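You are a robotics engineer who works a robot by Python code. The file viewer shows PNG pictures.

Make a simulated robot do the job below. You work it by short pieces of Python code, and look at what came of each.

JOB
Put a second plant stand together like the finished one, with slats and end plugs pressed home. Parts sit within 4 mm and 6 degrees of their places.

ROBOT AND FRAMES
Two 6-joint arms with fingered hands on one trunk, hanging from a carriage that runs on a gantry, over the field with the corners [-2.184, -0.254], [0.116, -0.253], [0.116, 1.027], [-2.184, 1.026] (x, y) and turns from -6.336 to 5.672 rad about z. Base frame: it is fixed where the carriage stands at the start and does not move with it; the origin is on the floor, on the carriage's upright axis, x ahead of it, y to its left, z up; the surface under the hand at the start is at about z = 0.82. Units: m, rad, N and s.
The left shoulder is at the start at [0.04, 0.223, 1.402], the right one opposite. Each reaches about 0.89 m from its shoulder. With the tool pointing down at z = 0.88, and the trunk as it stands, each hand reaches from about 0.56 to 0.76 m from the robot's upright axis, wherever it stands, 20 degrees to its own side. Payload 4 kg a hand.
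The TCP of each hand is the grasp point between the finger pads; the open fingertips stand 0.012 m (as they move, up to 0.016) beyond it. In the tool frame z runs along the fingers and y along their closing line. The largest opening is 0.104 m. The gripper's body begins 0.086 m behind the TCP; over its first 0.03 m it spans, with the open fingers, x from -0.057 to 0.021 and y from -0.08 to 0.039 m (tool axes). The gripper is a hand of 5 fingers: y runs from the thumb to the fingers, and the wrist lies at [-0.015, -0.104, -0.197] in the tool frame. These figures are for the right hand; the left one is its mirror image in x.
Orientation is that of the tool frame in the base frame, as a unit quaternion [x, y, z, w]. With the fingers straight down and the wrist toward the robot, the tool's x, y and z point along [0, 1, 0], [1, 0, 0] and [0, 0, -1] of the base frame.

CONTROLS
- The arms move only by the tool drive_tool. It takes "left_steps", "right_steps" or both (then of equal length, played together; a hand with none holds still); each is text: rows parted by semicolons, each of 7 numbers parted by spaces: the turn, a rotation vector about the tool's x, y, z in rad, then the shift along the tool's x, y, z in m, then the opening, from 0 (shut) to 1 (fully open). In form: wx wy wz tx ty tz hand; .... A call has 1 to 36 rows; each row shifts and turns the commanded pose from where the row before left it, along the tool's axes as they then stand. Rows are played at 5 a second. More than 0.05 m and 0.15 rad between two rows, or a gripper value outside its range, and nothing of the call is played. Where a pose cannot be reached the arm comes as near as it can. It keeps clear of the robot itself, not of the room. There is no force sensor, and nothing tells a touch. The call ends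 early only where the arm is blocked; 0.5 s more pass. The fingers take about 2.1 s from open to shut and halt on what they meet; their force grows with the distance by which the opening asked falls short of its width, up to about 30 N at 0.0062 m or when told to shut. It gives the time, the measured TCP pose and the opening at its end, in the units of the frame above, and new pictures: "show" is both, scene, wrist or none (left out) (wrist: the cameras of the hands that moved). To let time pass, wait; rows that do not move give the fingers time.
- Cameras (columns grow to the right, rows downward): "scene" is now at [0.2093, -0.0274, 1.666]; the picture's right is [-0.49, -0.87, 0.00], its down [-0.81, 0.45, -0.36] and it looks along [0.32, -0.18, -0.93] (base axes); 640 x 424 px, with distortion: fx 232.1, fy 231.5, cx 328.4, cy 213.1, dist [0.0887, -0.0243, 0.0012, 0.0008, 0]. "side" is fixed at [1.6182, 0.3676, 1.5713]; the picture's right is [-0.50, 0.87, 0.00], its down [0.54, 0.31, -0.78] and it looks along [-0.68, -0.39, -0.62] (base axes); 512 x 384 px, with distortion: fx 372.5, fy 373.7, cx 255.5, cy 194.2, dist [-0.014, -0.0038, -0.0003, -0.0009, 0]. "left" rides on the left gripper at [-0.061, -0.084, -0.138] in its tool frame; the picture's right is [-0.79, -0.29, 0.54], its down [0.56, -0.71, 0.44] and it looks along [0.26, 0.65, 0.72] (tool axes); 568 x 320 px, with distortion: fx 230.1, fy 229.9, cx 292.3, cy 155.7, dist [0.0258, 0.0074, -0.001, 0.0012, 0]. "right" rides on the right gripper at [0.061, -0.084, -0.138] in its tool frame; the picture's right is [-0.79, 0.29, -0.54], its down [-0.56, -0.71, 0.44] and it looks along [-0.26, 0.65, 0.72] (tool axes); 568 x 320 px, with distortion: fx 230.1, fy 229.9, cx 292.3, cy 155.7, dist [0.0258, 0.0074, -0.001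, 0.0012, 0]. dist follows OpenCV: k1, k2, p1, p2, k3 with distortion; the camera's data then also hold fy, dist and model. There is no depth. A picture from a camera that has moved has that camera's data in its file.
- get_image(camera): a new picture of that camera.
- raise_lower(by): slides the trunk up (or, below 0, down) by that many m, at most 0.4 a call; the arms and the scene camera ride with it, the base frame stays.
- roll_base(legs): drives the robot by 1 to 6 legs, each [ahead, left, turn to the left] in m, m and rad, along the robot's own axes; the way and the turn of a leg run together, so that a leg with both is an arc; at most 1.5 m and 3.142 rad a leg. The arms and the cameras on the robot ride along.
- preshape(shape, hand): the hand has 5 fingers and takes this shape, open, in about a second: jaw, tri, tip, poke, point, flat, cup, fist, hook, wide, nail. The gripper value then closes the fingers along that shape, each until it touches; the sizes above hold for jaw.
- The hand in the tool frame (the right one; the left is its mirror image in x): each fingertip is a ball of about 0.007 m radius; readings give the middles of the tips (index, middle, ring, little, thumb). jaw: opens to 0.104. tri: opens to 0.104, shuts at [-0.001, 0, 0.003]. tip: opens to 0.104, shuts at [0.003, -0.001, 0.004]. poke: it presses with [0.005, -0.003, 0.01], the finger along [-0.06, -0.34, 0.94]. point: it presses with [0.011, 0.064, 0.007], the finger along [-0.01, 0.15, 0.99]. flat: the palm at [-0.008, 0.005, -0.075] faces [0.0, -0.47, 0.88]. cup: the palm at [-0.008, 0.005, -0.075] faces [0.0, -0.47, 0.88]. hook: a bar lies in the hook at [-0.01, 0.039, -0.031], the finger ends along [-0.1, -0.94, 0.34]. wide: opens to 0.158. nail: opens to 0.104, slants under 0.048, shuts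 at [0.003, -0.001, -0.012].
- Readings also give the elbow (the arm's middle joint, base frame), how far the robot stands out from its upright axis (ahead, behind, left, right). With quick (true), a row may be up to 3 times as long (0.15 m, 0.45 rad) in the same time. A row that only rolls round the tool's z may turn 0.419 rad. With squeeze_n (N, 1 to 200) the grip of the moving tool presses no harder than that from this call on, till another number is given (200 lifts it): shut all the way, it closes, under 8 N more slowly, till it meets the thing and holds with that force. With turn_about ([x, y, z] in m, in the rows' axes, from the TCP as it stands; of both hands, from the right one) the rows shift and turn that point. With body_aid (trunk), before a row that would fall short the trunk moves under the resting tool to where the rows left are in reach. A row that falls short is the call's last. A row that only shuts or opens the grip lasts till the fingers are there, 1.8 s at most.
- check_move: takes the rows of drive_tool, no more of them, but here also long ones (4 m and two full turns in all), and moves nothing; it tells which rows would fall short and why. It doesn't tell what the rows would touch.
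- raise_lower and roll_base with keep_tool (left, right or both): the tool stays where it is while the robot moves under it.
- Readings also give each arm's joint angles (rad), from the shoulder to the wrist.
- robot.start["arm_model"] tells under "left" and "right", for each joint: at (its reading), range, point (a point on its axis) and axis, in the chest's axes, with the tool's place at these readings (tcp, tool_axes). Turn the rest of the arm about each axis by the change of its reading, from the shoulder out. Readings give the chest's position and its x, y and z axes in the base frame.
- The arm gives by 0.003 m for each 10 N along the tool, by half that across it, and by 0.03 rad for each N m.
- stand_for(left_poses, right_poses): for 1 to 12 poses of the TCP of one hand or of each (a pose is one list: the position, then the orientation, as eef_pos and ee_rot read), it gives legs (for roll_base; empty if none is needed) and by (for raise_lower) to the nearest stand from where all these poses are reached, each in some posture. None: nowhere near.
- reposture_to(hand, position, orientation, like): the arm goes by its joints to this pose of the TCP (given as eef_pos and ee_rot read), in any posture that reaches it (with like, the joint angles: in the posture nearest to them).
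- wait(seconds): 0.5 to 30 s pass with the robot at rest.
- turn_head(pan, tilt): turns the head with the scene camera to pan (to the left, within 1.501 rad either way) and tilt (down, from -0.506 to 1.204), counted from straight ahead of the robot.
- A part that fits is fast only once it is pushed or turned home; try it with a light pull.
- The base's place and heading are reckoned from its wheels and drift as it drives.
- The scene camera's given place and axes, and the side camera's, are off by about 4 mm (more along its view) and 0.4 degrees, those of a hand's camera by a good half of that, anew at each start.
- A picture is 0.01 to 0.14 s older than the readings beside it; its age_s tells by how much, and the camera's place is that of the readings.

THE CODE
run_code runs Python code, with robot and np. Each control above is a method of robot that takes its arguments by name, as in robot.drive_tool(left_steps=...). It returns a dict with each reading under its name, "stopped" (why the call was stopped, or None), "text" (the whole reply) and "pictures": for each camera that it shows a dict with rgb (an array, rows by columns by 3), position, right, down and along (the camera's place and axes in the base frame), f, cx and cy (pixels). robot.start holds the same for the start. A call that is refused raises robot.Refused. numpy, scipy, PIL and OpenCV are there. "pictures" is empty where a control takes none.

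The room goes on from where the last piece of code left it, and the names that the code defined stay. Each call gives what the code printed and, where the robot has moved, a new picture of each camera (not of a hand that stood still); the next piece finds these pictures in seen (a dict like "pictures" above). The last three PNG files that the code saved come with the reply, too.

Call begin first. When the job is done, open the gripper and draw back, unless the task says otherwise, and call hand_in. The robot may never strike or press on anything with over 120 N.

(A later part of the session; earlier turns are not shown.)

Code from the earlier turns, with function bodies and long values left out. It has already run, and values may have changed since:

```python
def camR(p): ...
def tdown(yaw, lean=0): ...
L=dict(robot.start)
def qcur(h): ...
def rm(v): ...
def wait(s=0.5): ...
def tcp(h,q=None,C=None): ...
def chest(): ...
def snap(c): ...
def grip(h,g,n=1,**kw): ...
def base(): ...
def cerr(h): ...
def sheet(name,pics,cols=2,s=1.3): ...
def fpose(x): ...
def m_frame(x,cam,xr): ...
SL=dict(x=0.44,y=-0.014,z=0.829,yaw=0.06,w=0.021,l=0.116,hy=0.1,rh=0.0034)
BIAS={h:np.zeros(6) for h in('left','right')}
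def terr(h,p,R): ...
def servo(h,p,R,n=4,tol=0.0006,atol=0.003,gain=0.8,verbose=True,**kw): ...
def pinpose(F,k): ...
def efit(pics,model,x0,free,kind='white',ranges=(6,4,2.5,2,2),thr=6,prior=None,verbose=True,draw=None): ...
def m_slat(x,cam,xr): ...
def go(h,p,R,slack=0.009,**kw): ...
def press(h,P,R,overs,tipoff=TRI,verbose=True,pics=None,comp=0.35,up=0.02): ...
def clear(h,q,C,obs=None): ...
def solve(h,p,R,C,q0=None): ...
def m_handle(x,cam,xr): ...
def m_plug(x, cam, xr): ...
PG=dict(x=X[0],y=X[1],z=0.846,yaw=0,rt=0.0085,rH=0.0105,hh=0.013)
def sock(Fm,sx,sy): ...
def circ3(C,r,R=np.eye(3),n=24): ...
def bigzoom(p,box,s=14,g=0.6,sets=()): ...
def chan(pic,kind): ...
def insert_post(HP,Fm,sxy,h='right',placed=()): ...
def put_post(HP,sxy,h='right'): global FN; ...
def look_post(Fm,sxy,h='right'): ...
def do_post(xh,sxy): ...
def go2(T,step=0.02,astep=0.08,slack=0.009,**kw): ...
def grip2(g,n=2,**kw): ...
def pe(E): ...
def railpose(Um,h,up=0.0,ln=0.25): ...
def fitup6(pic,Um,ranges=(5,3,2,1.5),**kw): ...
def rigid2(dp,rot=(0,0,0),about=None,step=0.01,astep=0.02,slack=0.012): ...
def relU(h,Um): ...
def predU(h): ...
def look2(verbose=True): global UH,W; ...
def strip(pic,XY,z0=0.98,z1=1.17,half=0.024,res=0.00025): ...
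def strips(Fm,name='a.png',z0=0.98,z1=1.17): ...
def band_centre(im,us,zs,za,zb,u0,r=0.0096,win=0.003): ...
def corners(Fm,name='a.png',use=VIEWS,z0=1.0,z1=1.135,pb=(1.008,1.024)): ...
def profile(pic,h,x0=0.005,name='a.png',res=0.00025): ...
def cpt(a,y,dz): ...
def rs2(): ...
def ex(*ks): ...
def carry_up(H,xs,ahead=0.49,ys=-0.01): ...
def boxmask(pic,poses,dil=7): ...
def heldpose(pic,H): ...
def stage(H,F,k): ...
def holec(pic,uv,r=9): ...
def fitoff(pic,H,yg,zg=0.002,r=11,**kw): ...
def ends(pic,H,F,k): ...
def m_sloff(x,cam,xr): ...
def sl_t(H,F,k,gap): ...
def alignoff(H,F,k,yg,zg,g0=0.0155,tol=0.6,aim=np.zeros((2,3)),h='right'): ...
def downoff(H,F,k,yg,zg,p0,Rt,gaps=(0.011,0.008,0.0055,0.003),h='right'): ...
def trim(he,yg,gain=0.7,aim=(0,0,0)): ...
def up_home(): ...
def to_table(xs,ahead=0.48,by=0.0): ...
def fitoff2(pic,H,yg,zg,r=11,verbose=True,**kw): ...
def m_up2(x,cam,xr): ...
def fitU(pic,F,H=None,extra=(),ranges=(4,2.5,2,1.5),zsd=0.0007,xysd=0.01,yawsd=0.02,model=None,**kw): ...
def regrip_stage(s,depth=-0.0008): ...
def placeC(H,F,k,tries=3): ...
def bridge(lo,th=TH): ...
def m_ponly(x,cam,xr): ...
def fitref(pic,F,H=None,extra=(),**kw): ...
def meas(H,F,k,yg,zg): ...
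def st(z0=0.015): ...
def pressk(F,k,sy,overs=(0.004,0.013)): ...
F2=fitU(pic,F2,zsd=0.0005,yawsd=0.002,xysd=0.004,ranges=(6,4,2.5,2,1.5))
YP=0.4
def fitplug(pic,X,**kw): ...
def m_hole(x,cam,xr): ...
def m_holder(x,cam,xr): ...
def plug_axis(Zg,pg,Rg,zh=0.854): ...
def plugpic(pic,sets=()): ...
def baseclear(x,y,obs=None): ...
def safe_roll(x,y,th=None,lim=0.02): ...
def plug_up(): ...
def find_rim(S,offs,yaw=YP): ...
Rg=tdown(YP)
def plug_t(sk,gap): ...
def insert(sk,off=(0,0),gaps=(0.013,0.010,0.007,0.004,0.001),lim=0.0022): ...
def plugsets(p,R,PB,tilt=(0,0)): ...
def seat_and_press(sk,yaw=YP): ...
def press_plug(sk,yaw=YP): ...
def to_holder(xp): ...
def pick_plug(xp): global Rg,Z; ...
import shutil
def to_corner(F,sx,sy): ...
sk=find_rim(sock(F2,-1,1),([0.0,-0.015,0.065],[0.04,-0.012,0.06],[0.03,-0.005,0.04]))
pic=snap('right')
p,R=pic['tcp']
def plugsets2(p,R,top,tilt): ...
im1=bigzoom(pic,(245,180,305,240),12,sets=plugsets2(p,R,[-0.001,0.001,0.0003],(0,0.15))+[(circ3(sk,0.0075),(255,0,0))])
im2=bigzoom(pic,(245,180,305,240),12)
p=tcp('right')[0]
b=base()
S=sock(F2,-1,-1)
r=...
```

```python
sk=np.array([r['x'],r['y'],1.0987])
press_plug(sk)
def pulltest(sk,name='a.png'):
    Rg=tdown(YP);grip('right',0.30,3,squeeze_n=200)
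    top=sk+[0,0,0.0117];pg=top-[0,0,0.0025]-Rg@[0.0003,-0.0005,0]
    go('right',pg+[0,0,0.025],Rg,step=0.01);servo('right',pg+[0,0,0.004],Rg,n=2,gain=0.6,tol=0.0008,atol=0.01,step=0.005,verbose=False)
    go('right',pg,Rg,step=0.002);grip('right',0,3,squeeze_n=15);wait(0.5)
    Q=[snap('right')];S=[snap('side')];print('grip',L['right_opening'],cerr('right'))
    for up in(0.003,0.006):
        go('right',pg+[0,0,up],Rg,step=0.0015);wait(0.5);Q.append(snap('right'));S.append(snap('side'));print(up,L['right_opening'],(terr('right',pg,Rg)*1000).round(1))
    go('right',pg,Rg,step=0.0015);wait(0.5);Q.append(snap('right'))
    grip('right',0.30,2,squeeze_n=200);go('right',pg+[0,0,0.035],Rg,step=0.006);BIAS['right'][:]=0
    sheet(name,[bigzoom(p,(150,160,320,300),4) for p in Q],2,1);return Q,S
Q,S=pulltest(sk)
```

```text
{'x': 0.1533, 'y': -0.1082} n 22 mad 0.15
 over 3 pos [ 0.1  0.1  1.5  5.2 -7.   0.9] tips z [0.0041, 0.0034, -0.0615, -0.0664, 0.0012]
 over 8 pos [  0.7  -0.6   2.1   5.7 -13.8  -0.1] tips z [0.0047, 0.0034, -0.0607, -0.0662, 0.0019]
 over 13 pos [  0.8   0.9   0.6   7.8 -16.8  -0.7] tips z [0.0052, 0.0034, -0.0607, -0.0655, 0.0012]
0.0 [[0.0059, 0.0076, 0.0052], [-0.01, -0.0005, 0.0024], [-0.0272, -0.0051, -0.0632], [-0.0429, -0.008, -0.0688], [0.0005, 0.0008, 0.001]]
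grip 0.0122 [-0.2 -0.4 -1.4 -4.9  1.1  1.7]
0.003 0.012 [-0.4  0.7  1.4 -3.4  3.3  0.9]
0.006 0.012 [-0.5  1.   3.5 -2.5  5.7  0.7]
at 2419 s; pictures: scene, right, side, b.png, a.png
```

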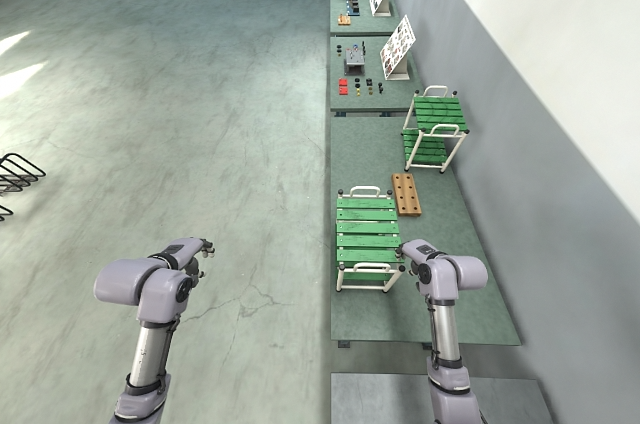

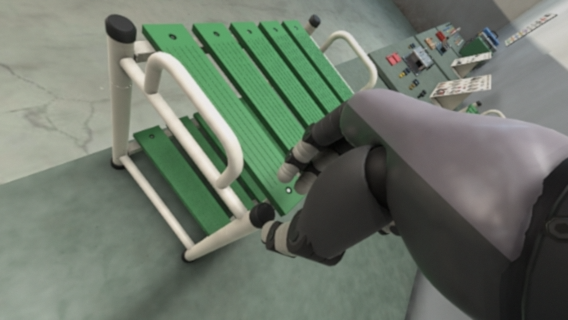

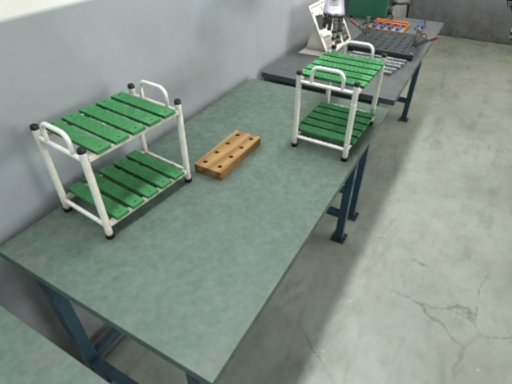

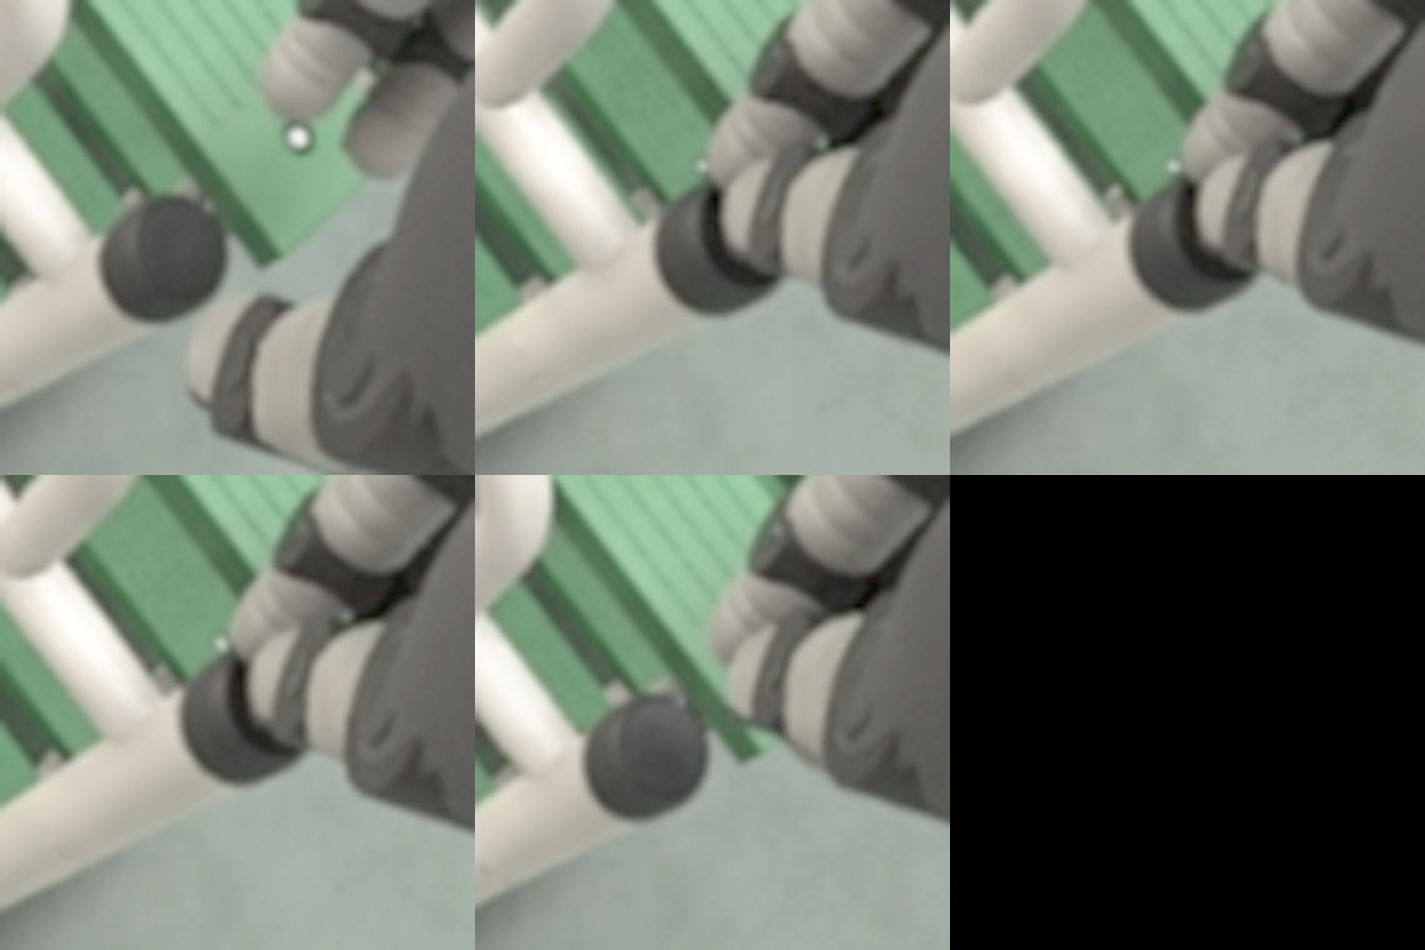

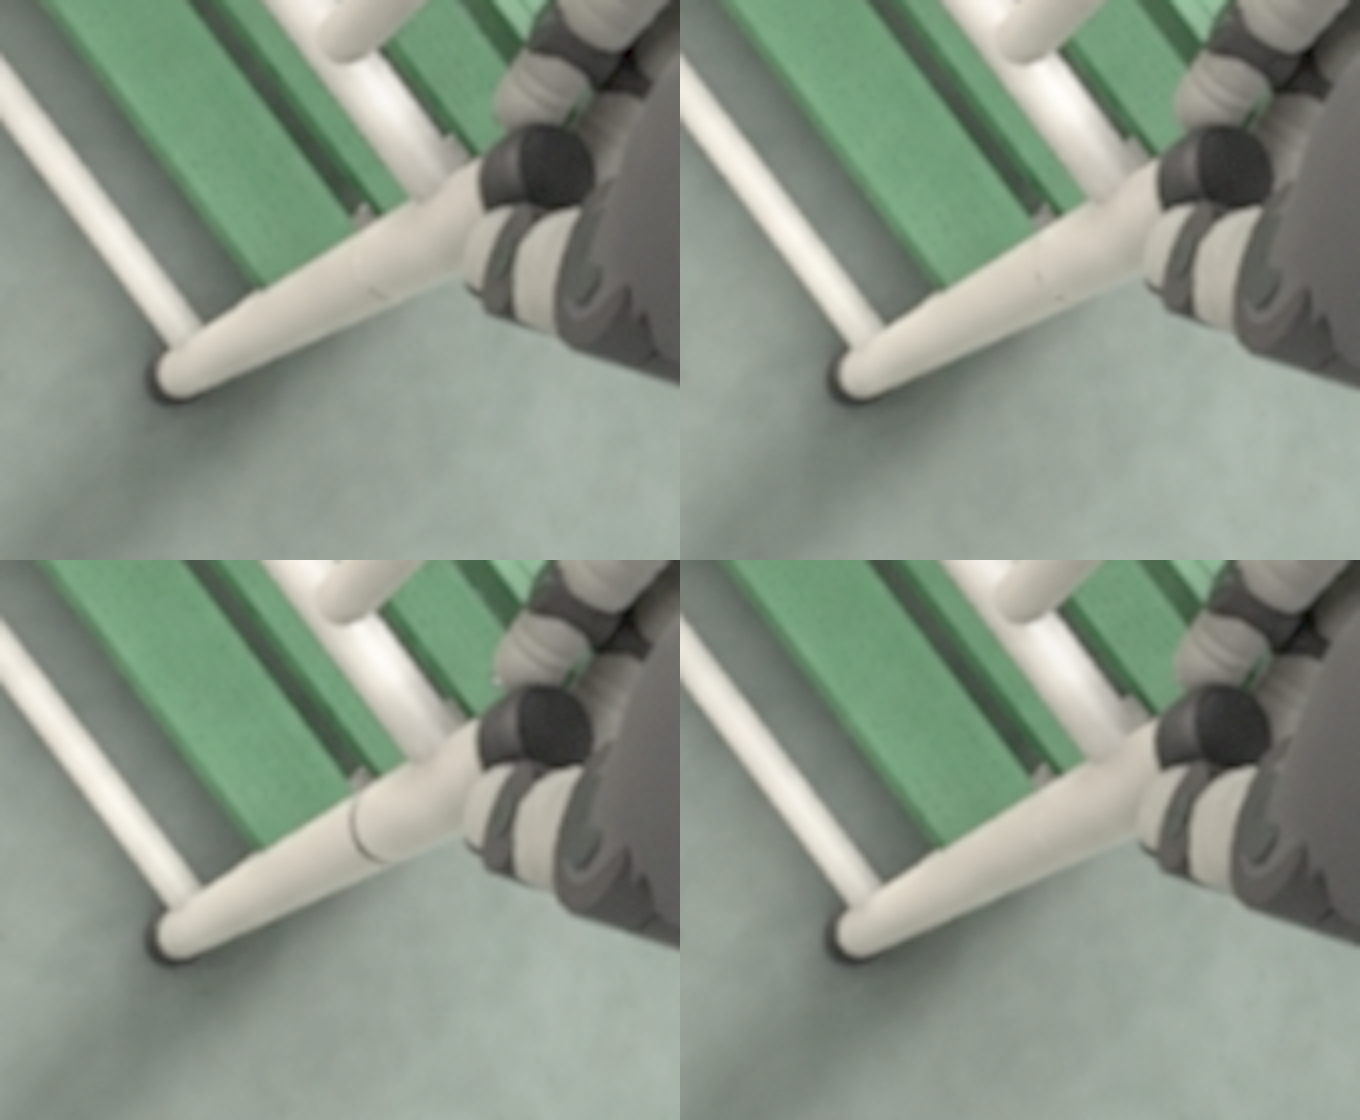

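```python
p=tcp('right')[0];go('right',[p[0],p[1],1.19],tdown(YP),step=0.015);BIAS['right'][:]=0
t=cpt(0.49,-0.285,0);go('right',[t[0],t[1],1.19],tdown(0),step=0.02)
grip('right',0,3,squeeze_n=200)
safe_roll(-0.335,0.28);wait(0.5)
def m_ends(x,cam,xr): return m_frame(x,cam,xr)[-4:]+m_handle(x,cam,xr)
def fitdeck(pic,F,**kw):
    def m_deck(x,cam,xr):
        es=[]
        for k in range(-2,3):
            a,b=pinpose(x,k)[0],pinpose(xr,k)[0]
            es+=m_slat(dict(SL,x=a[0],y=a[1],z=a[2]+0.0098,yaw=x['yaw']),cam,dict(SL,x=b[0],y=b[1],z=b[2]+0.0098,yaw=xr['yaw']))
        return es
    return efit([pic],m_deck,F,['x','y','z','yaw'],kind='green',ranges=(6,4,2.5,2),prior={'z':0.001},**kw)
pic=snap('right');F3=fitdeck(pic,dict(F2,x=0.3148,y=-0.0105,yaw=-0.008),draw='a.png')
F4=efit([pic],m_ends,F3,['x','y'],ranges=(5,3,2),prior={'y':0.003})
```

```text
roll clear (0.084, 'hnear')
base [-0.3362  0.282   0.0051] [-0.3357, 0.2822, 0.007]
{'x': 0.3144, 'y': -0.0111, 'z': 1.0973, 'yaw': -0.0085} n 351 mad 0.14
{'x': 0.3131, 'y': -0.0096} n 77 mad 0.49
at 2426 s; pictures: scene, right, left, side, a.png
```

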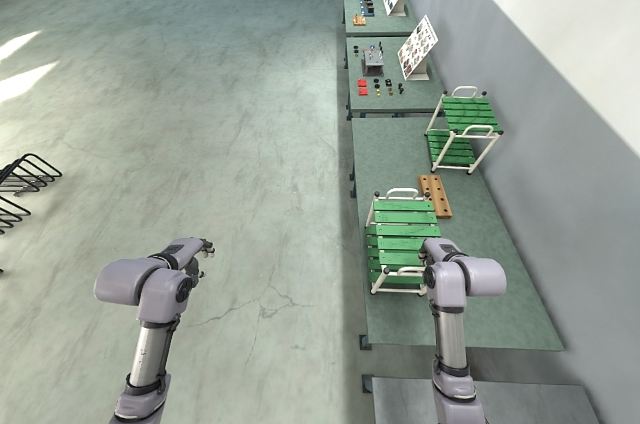

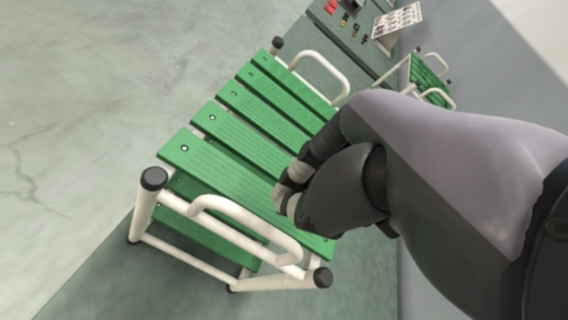

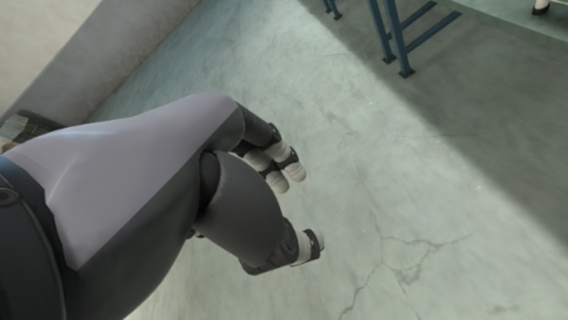

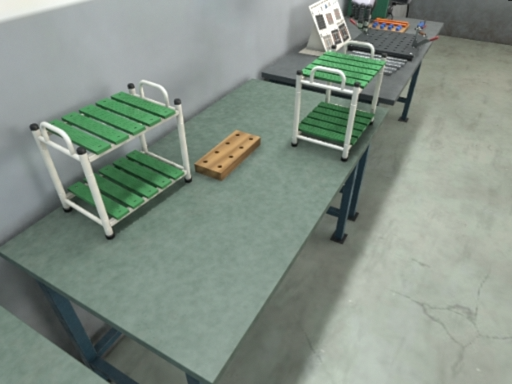

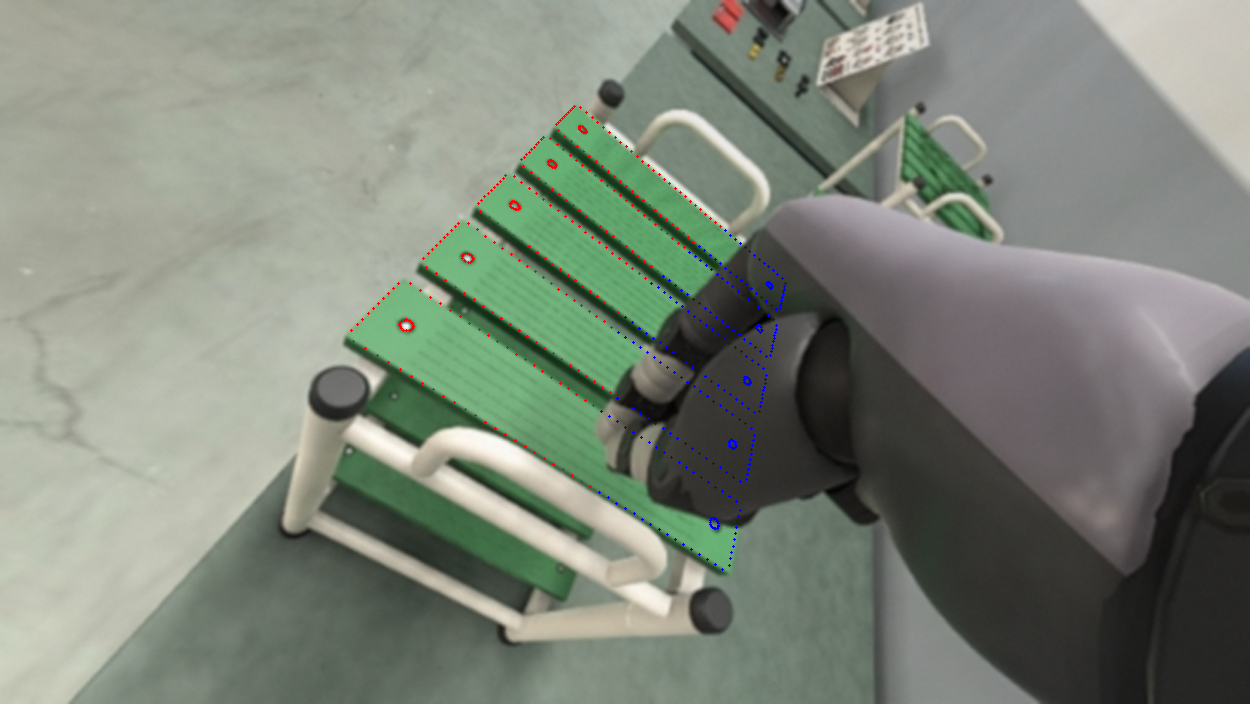

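```python
def press_handle(F,sx,ys=(-0.024,0.024),overs=(0.004,0.011,0.018)):
    o,R=fpose(F);Q=[]
    for y in ys:
        P=o+R@[sx*0.16,y,0];P[2]=1.0987+0.035+0.0056
        press('right',P,tdown(F['yaw']),list(overs),tipoff=np.array([-0.002,0.001,0.0112]),pics=Q,up=0.018)
    sheet('b.png',[bigzoom(p,(200,140,340,270),3) for p in Q],3,1)
press_handle(dict(F3,x=0.314),-1)
```

```text
over 4 pos [-1.3 -0.6 -2.4  1.7 -1.4  0.3] tips z [0.004, 0.002, -0.0633, -0.0686, 0.002]
 over 11 pos [  0.1   0.2  -4.1  -0.4 -10.7   0.3] tips z [0.0042, 0.0022, -0.0578, -0.0646, 0.0041]
 over 18 pos [  0.9   0.3  -4.8  -1.5 -20.   -0.7] tips z [0.0037, 0.0011, -0.0612, -0.0657, 0.0024]
 over 4 pos [-0.5  0.3 -2.6  2.6 -2.9  2.1] tips z [0.0052, 0.0014, -0.0643, -0.0691, 0.0008]
 over 11 pos [ -1.1  -0.7  -4.8   2.3 -11.   -0.3] tips z [0.0054, 0.0014, -0.0585, -0.0653, 0.0027]
 over 18 pos [ -0.4  -0.5  -5.7   0.1 -16.9  -1.6] tips z [0.0054, 0.0014, -0.0585, -0.0653, 0.0027]
at 2451 s; pictures: scene, right, side, b.png
```

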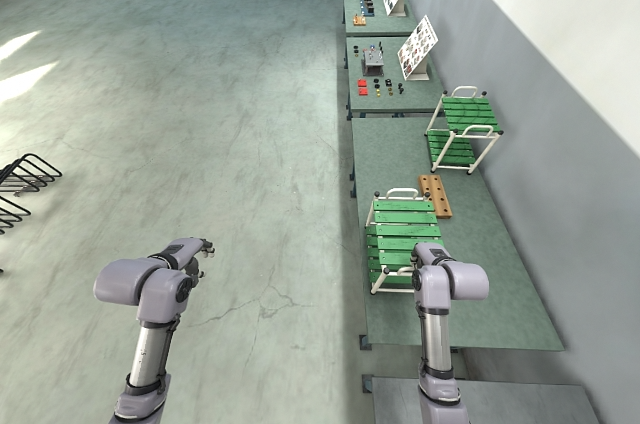

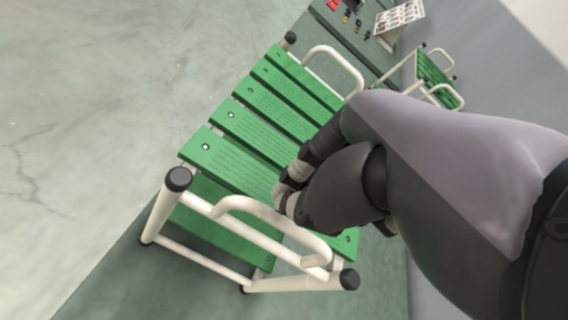

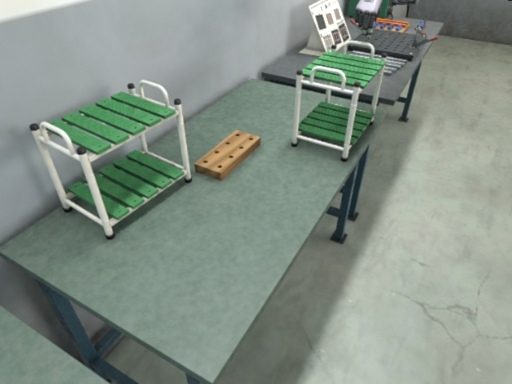

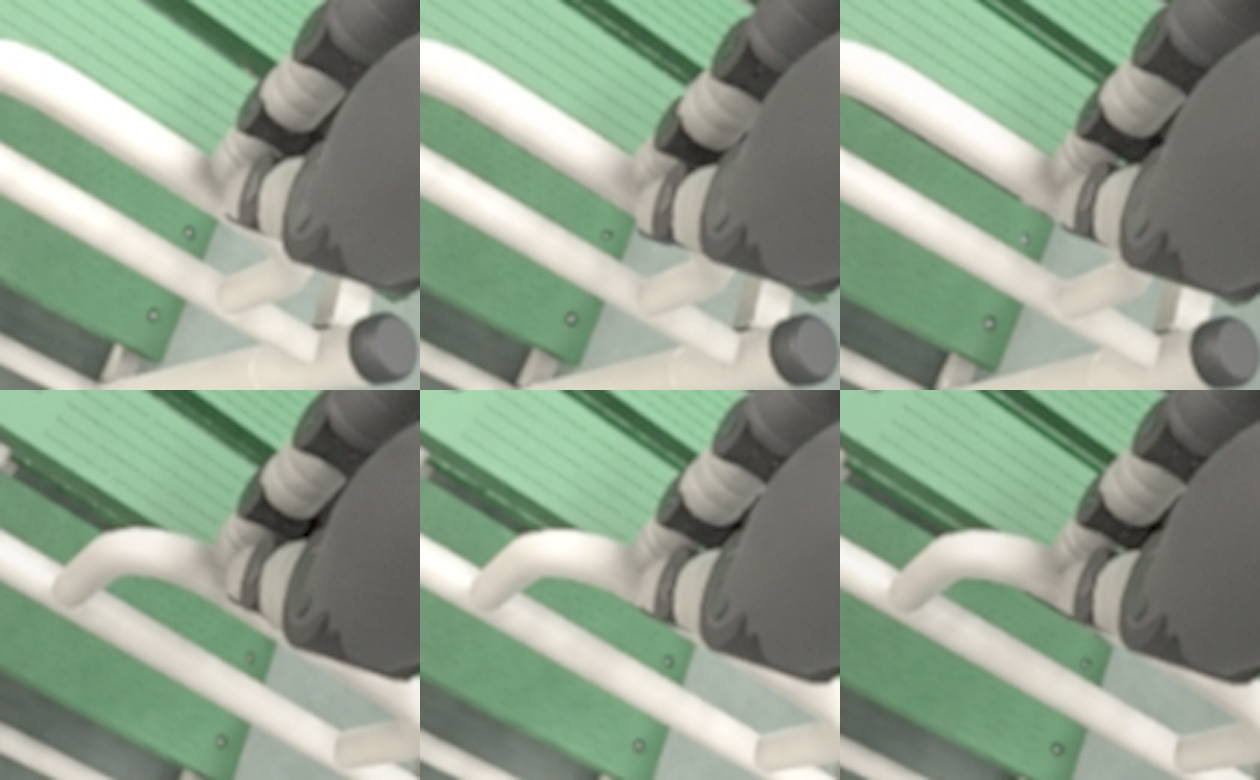

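```python
press_handle(dict(F3,x=0.314),-1,ys=(0.024,-0.024),overs=(0.007,0.016,0.024))
p=tcp('right')[0];go('right',[p[0],p[1],1.19],tdown(0),step=0.015);BIAS['right'][:]=0
t=cpt(0.50,-0.285,0);go('right',[t[0],t[1],1.19],tdown(0),step=0.02)
safe_roll(-0.17,0.28);wait(0.5)
F3=fitdeck(snap('right'),F3)
safe_roll(-0.045,0.28);wait(0.5)
pic=snap('right');F4=fitdeck(pic,F3)
q=solve('right',[0.474,-0.01,1.145],tdown(0),chest(),qcur('right'))[0];print(clear('right',q,chest(),ex('hfar')))
press_handle(F4,1,overs=(0.007,0.016,0.024))
```

```text
over 7 pos [-0.8  1.6 -3.3  1.8 -5.9  0.7] tips z [0.0051, 0.0015, -0.0605, -0.0669, 0.002]
 over 16 pos [ -0.9   0.5  -3.7   0.2 -15.9  -2. ] tips z [0.0051, 0.0013, -0.0579, -0.0646, 0.002]
 over 24 pos [ -1.1   0.5  -5.2   1.7 -24.9  -2.3] tips z [0.0051, 0.001, -0.0579, -0.0646, 0.002]
 over 7 pos [-0.8  0.9 -3.3  0.9 -4.5  1.1] tips z [0.0052, 0.0008, -0.0601, -0.0662, 0.0019]
 over 16 pos [  0.3   0.4  -3.6  -2.8 -17.   -0.7] tips z [0.0052, 0.0008, -0.0596, -0.0652, 0.0019]
 over 24 pos [ -0.2   0.   -5.4  -3.7 -24.2  -2.8] tips z [0.0052, 0.0008, -0.0596, -0.0652, 0.0026]
roll clear (0.087, 'hnear')
base [-0.1699  0.2804  0.0011] [-0.1706, 0.2808, 0.009]
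{'x': 0.3137, 'y': -0.0115, 'z': 1.0986, 'yaw': -0.0069} n 303 mad 0.18
roll clear (0.067, 'hnear')
base [-0.0462  0.2797 -0.0012] [-0.0447, 0.2801, -0.0]
{'x': 0.3145, 'y': -0.0118, 'z': 1.0994, 'yaw': -0.0057} n 147 mad 0.19
(0.059, 'hnear')
 over 7 pos [-1.2  0.  -2.6 -2.  -3.1  0.3] tips z [0.0045, 0.001, -0.0619, -0.0664, 0.0018]
 over 16 pos [ -1.7   0.4  -4.1  -2.  -11.1  -0.7] tips z [0.0045, 0.001, -0.0588, -0.0651, 0.0022]
 over 24 pos [ -0.3   0.7  -4.6  -2.1 -22.3  -3.1] tips z [0.0046, 0.0004, -0.0588, -0.0651, 0.0025]
 over 7 pos [-0.7 -0.8 -2.5  0.3 -2.9 -1. ] tips z [0.0048, 0.0008, -0.059, -0.0645, 0.0021]
 over 16 pos [ -1.   -1.   -4.   -0.  -12.9  -2.7] tips z [0.0048, 0.0008, -0.0573, -0.0637, 0.0021]
 over 24 pos [ -1.   -1.7  -6.4   2.3 -23.9  -5.8] tips z [0.0048, 0.0008, -0.0573, -0.0637, 0.0021]
at 2508 s; pictures: scene, right, left, side, b.png
```

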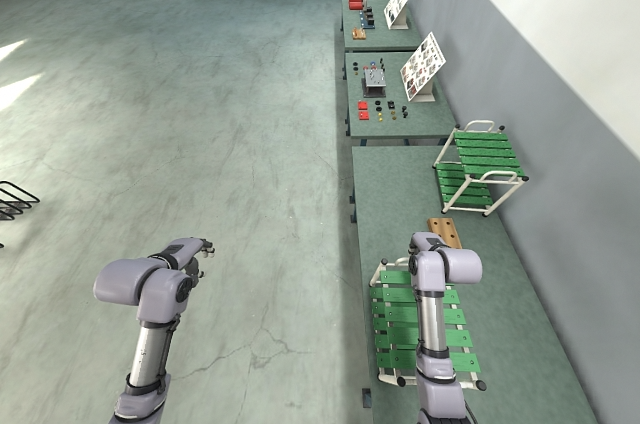

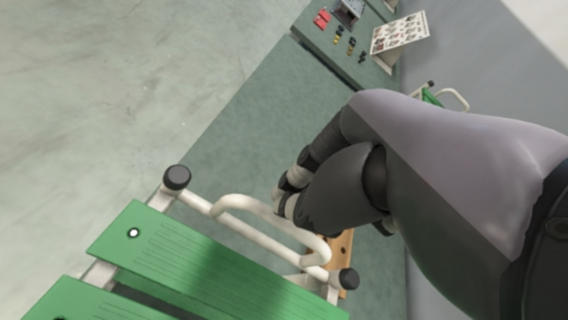

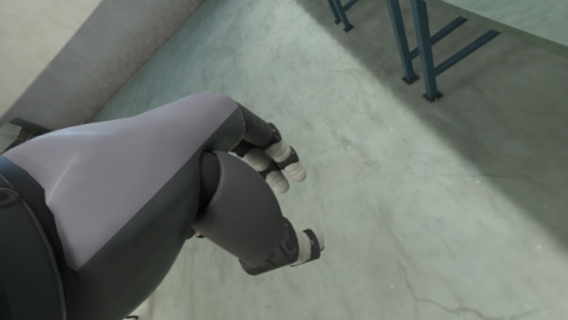

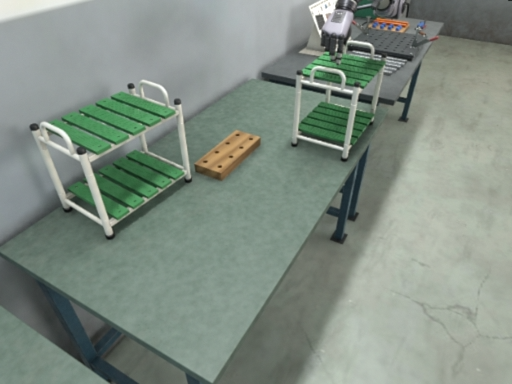

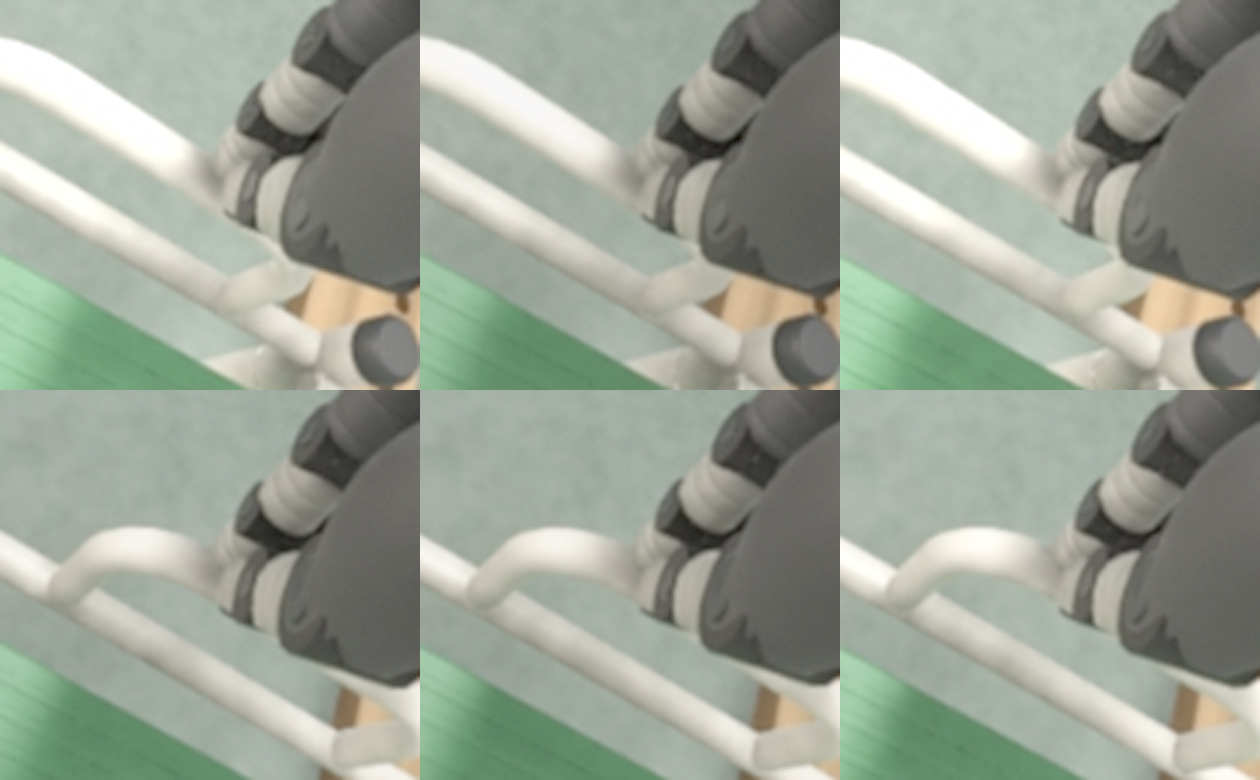

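```python
def goto_plug(F,sx,sy):
    p=tcp('right')[0];go('right',[p[0],p[1],1.19],tcp('right')[1],step=0.015,slack=0.015);BIAS['right'][:]=0
    t=cpt(0.50,-0.255,0);go('right',[t[0],t[1],1.19],tdown(YP),step=0.02);grip('right',0.30,2,squeeze_n=200)
    S=sock(F,sx,sy);safe_roll(base()[0],S[1]+0.255);safe_roll(min(S[0]-0.50,-0.04),S[1]+0.255)
    r=dict(PG,x=S[0],y=S[1],z=1.0987+0.0117)
    for d in([0,-0.008,0.06],[0.0,-0.003,0.035]):
        go('right',np.array([r['x'],r['y'],r['z']])+d,tdown(YP),step=0.012);wait(0.5)
        r=efit([snap('right')],m_plug,r,['x','y'],ranges=(7,4,3,2))
    assert r['_n']>12 and np.hypot(r['x']-S[0],r['y']-S[1])<0.006
    return np.array([r['x'],r['y'],1.0987])
sk=goto_plug(F4,1,1);Q,S=pulltest(sk)
sheet('b.png',[bigzoom(p,(285,50,395,170),4,g=1) for p in S],3,1)
```

```text
roll clear (0.07, 'hnear')
base [-0.0469  0.3408 -0.0048] [-0.0406, 0.3388, -0.004]
roll clear (0.072, 'hnear')
base [-0.0404  0.3428 -0.0047] [-0.037, 0.341, -0.001]
{'x': 0.4752, 'y': 0.088} n 24 mad 0.20
{'x': 0.4746, 'y': 0.0876} n 18 mad 0.14
grip 0.0127 [ 2.4  0.4  2.6 -5.6 -3.5 -2.5]
0.003 0.0117 [ 1.8  0.3  2.5 -3.5 -3.5 -0.9]
0.006 0.0115 [ 1.3  0.7  4.4 -2.9 -4.2 -0.8]
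at 2535 s; pictures: scene, right, left, side, a.png, b.png
```

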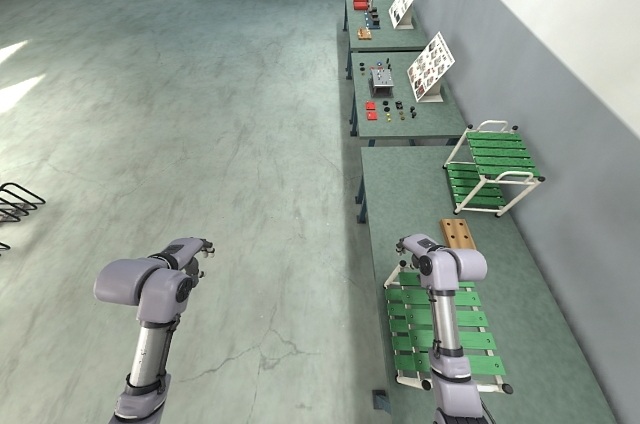

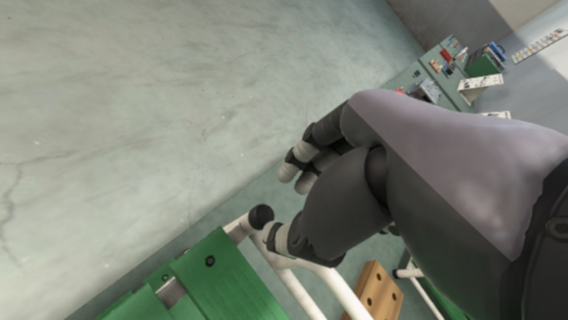

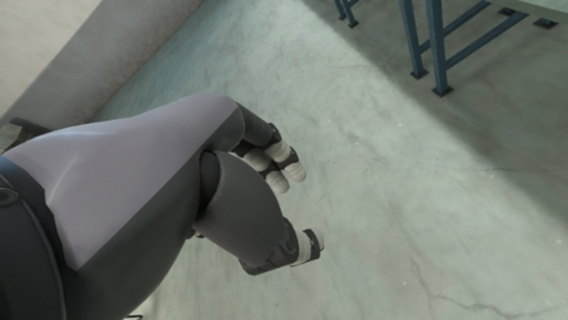

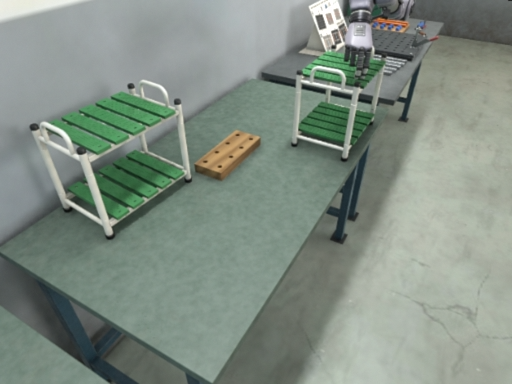

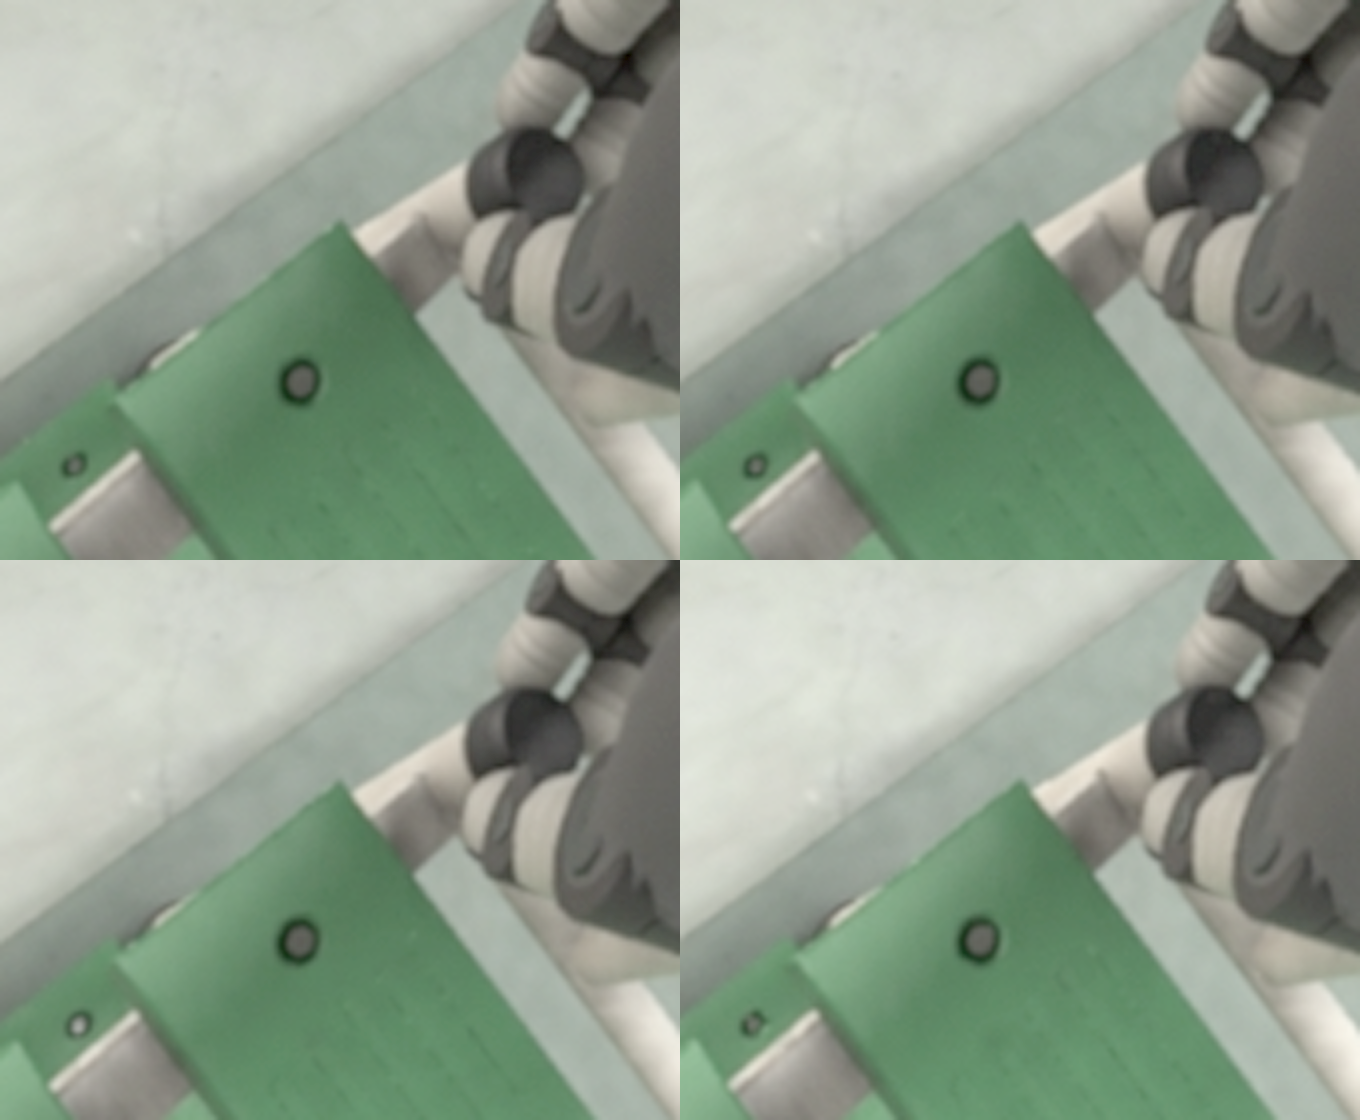

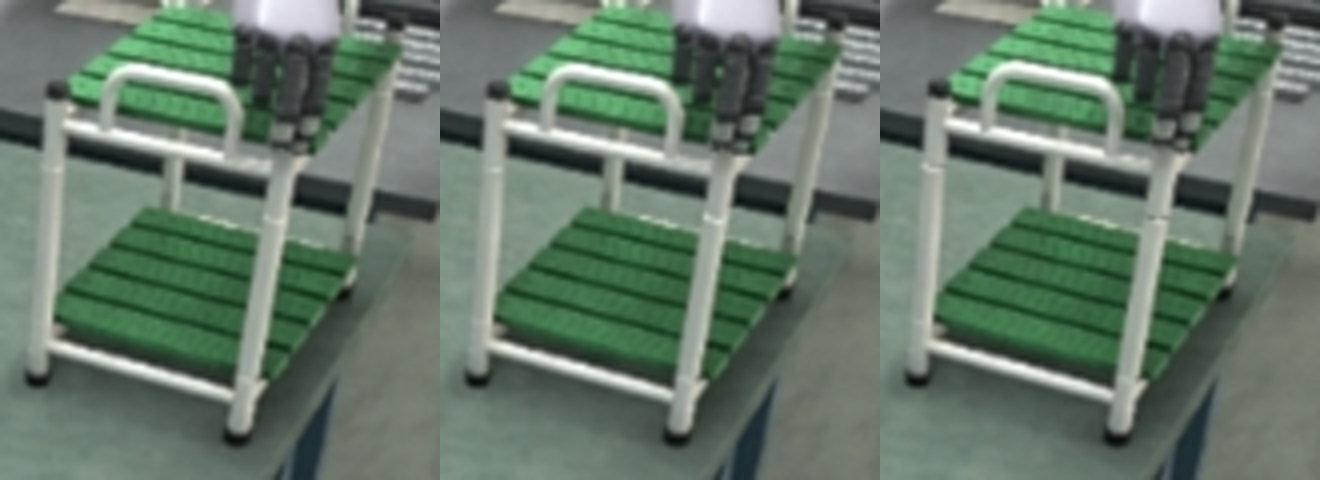

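```python
sk=goto_plug(F4,1,-1);Q,S=pulltest(sk,'a.png')
sk=goto_plug(F4,-1,1);Q,S=pulltest(sk,'b.png')
```

```text
roll clear (0.069, 'hnear')
base [-0.0401  0.1474 -0.0103] [-0.042, 0.1463, -0.015]
roll clear (0.077, 'hnear')
base [-0.0413  0.1425 -0.0103] [-0.0421, 0.1399, -0.01]
{'x': 0.4721, 'y': -0.1136} n 29 mad 0.20
{'x': 0.4723, 'y': -0.1132} n 18 mad 0.09
grip 0.0144 [-0.2 -0.4  0.2 -4.3 -4.9  2.2]
0.003 0.0129 [-0.4  0.4  1.3 -2.8 -3.7  2.4]
0.006 0.0129 [-0.6  0.8  3.9 -1.2 -3.9  1.4]
roll clear (0.069, 'hnear')
base [-0.041   0.3455 -0.008 ] [-0.043, 0.3473, -0.008]
roll clear (0.075, 'hnear')
base [-0.3454  0.3455 -0.012 ] [-0.3443, 0.346, -0.013]
{'x': 0.1563, 'y': 0.0903} n 22 mad 0.15
{'x': 0.1555, 'y': 0.0899} n 18 mad 0.22
grip 0.0129 [-2.1 -1.6 -0.4 -4.5 -5.4 -1.7]
0.003 0.0115 [ 0.5 -1.5  1.3 -4.  -3.8 -0.2]
0.006 0.0115 [ 0.2 -1.2  3.4 -3.  -3.3 -0.6]
at 2584 s; pictures: scene, right, left, side, a.png, b.png
```

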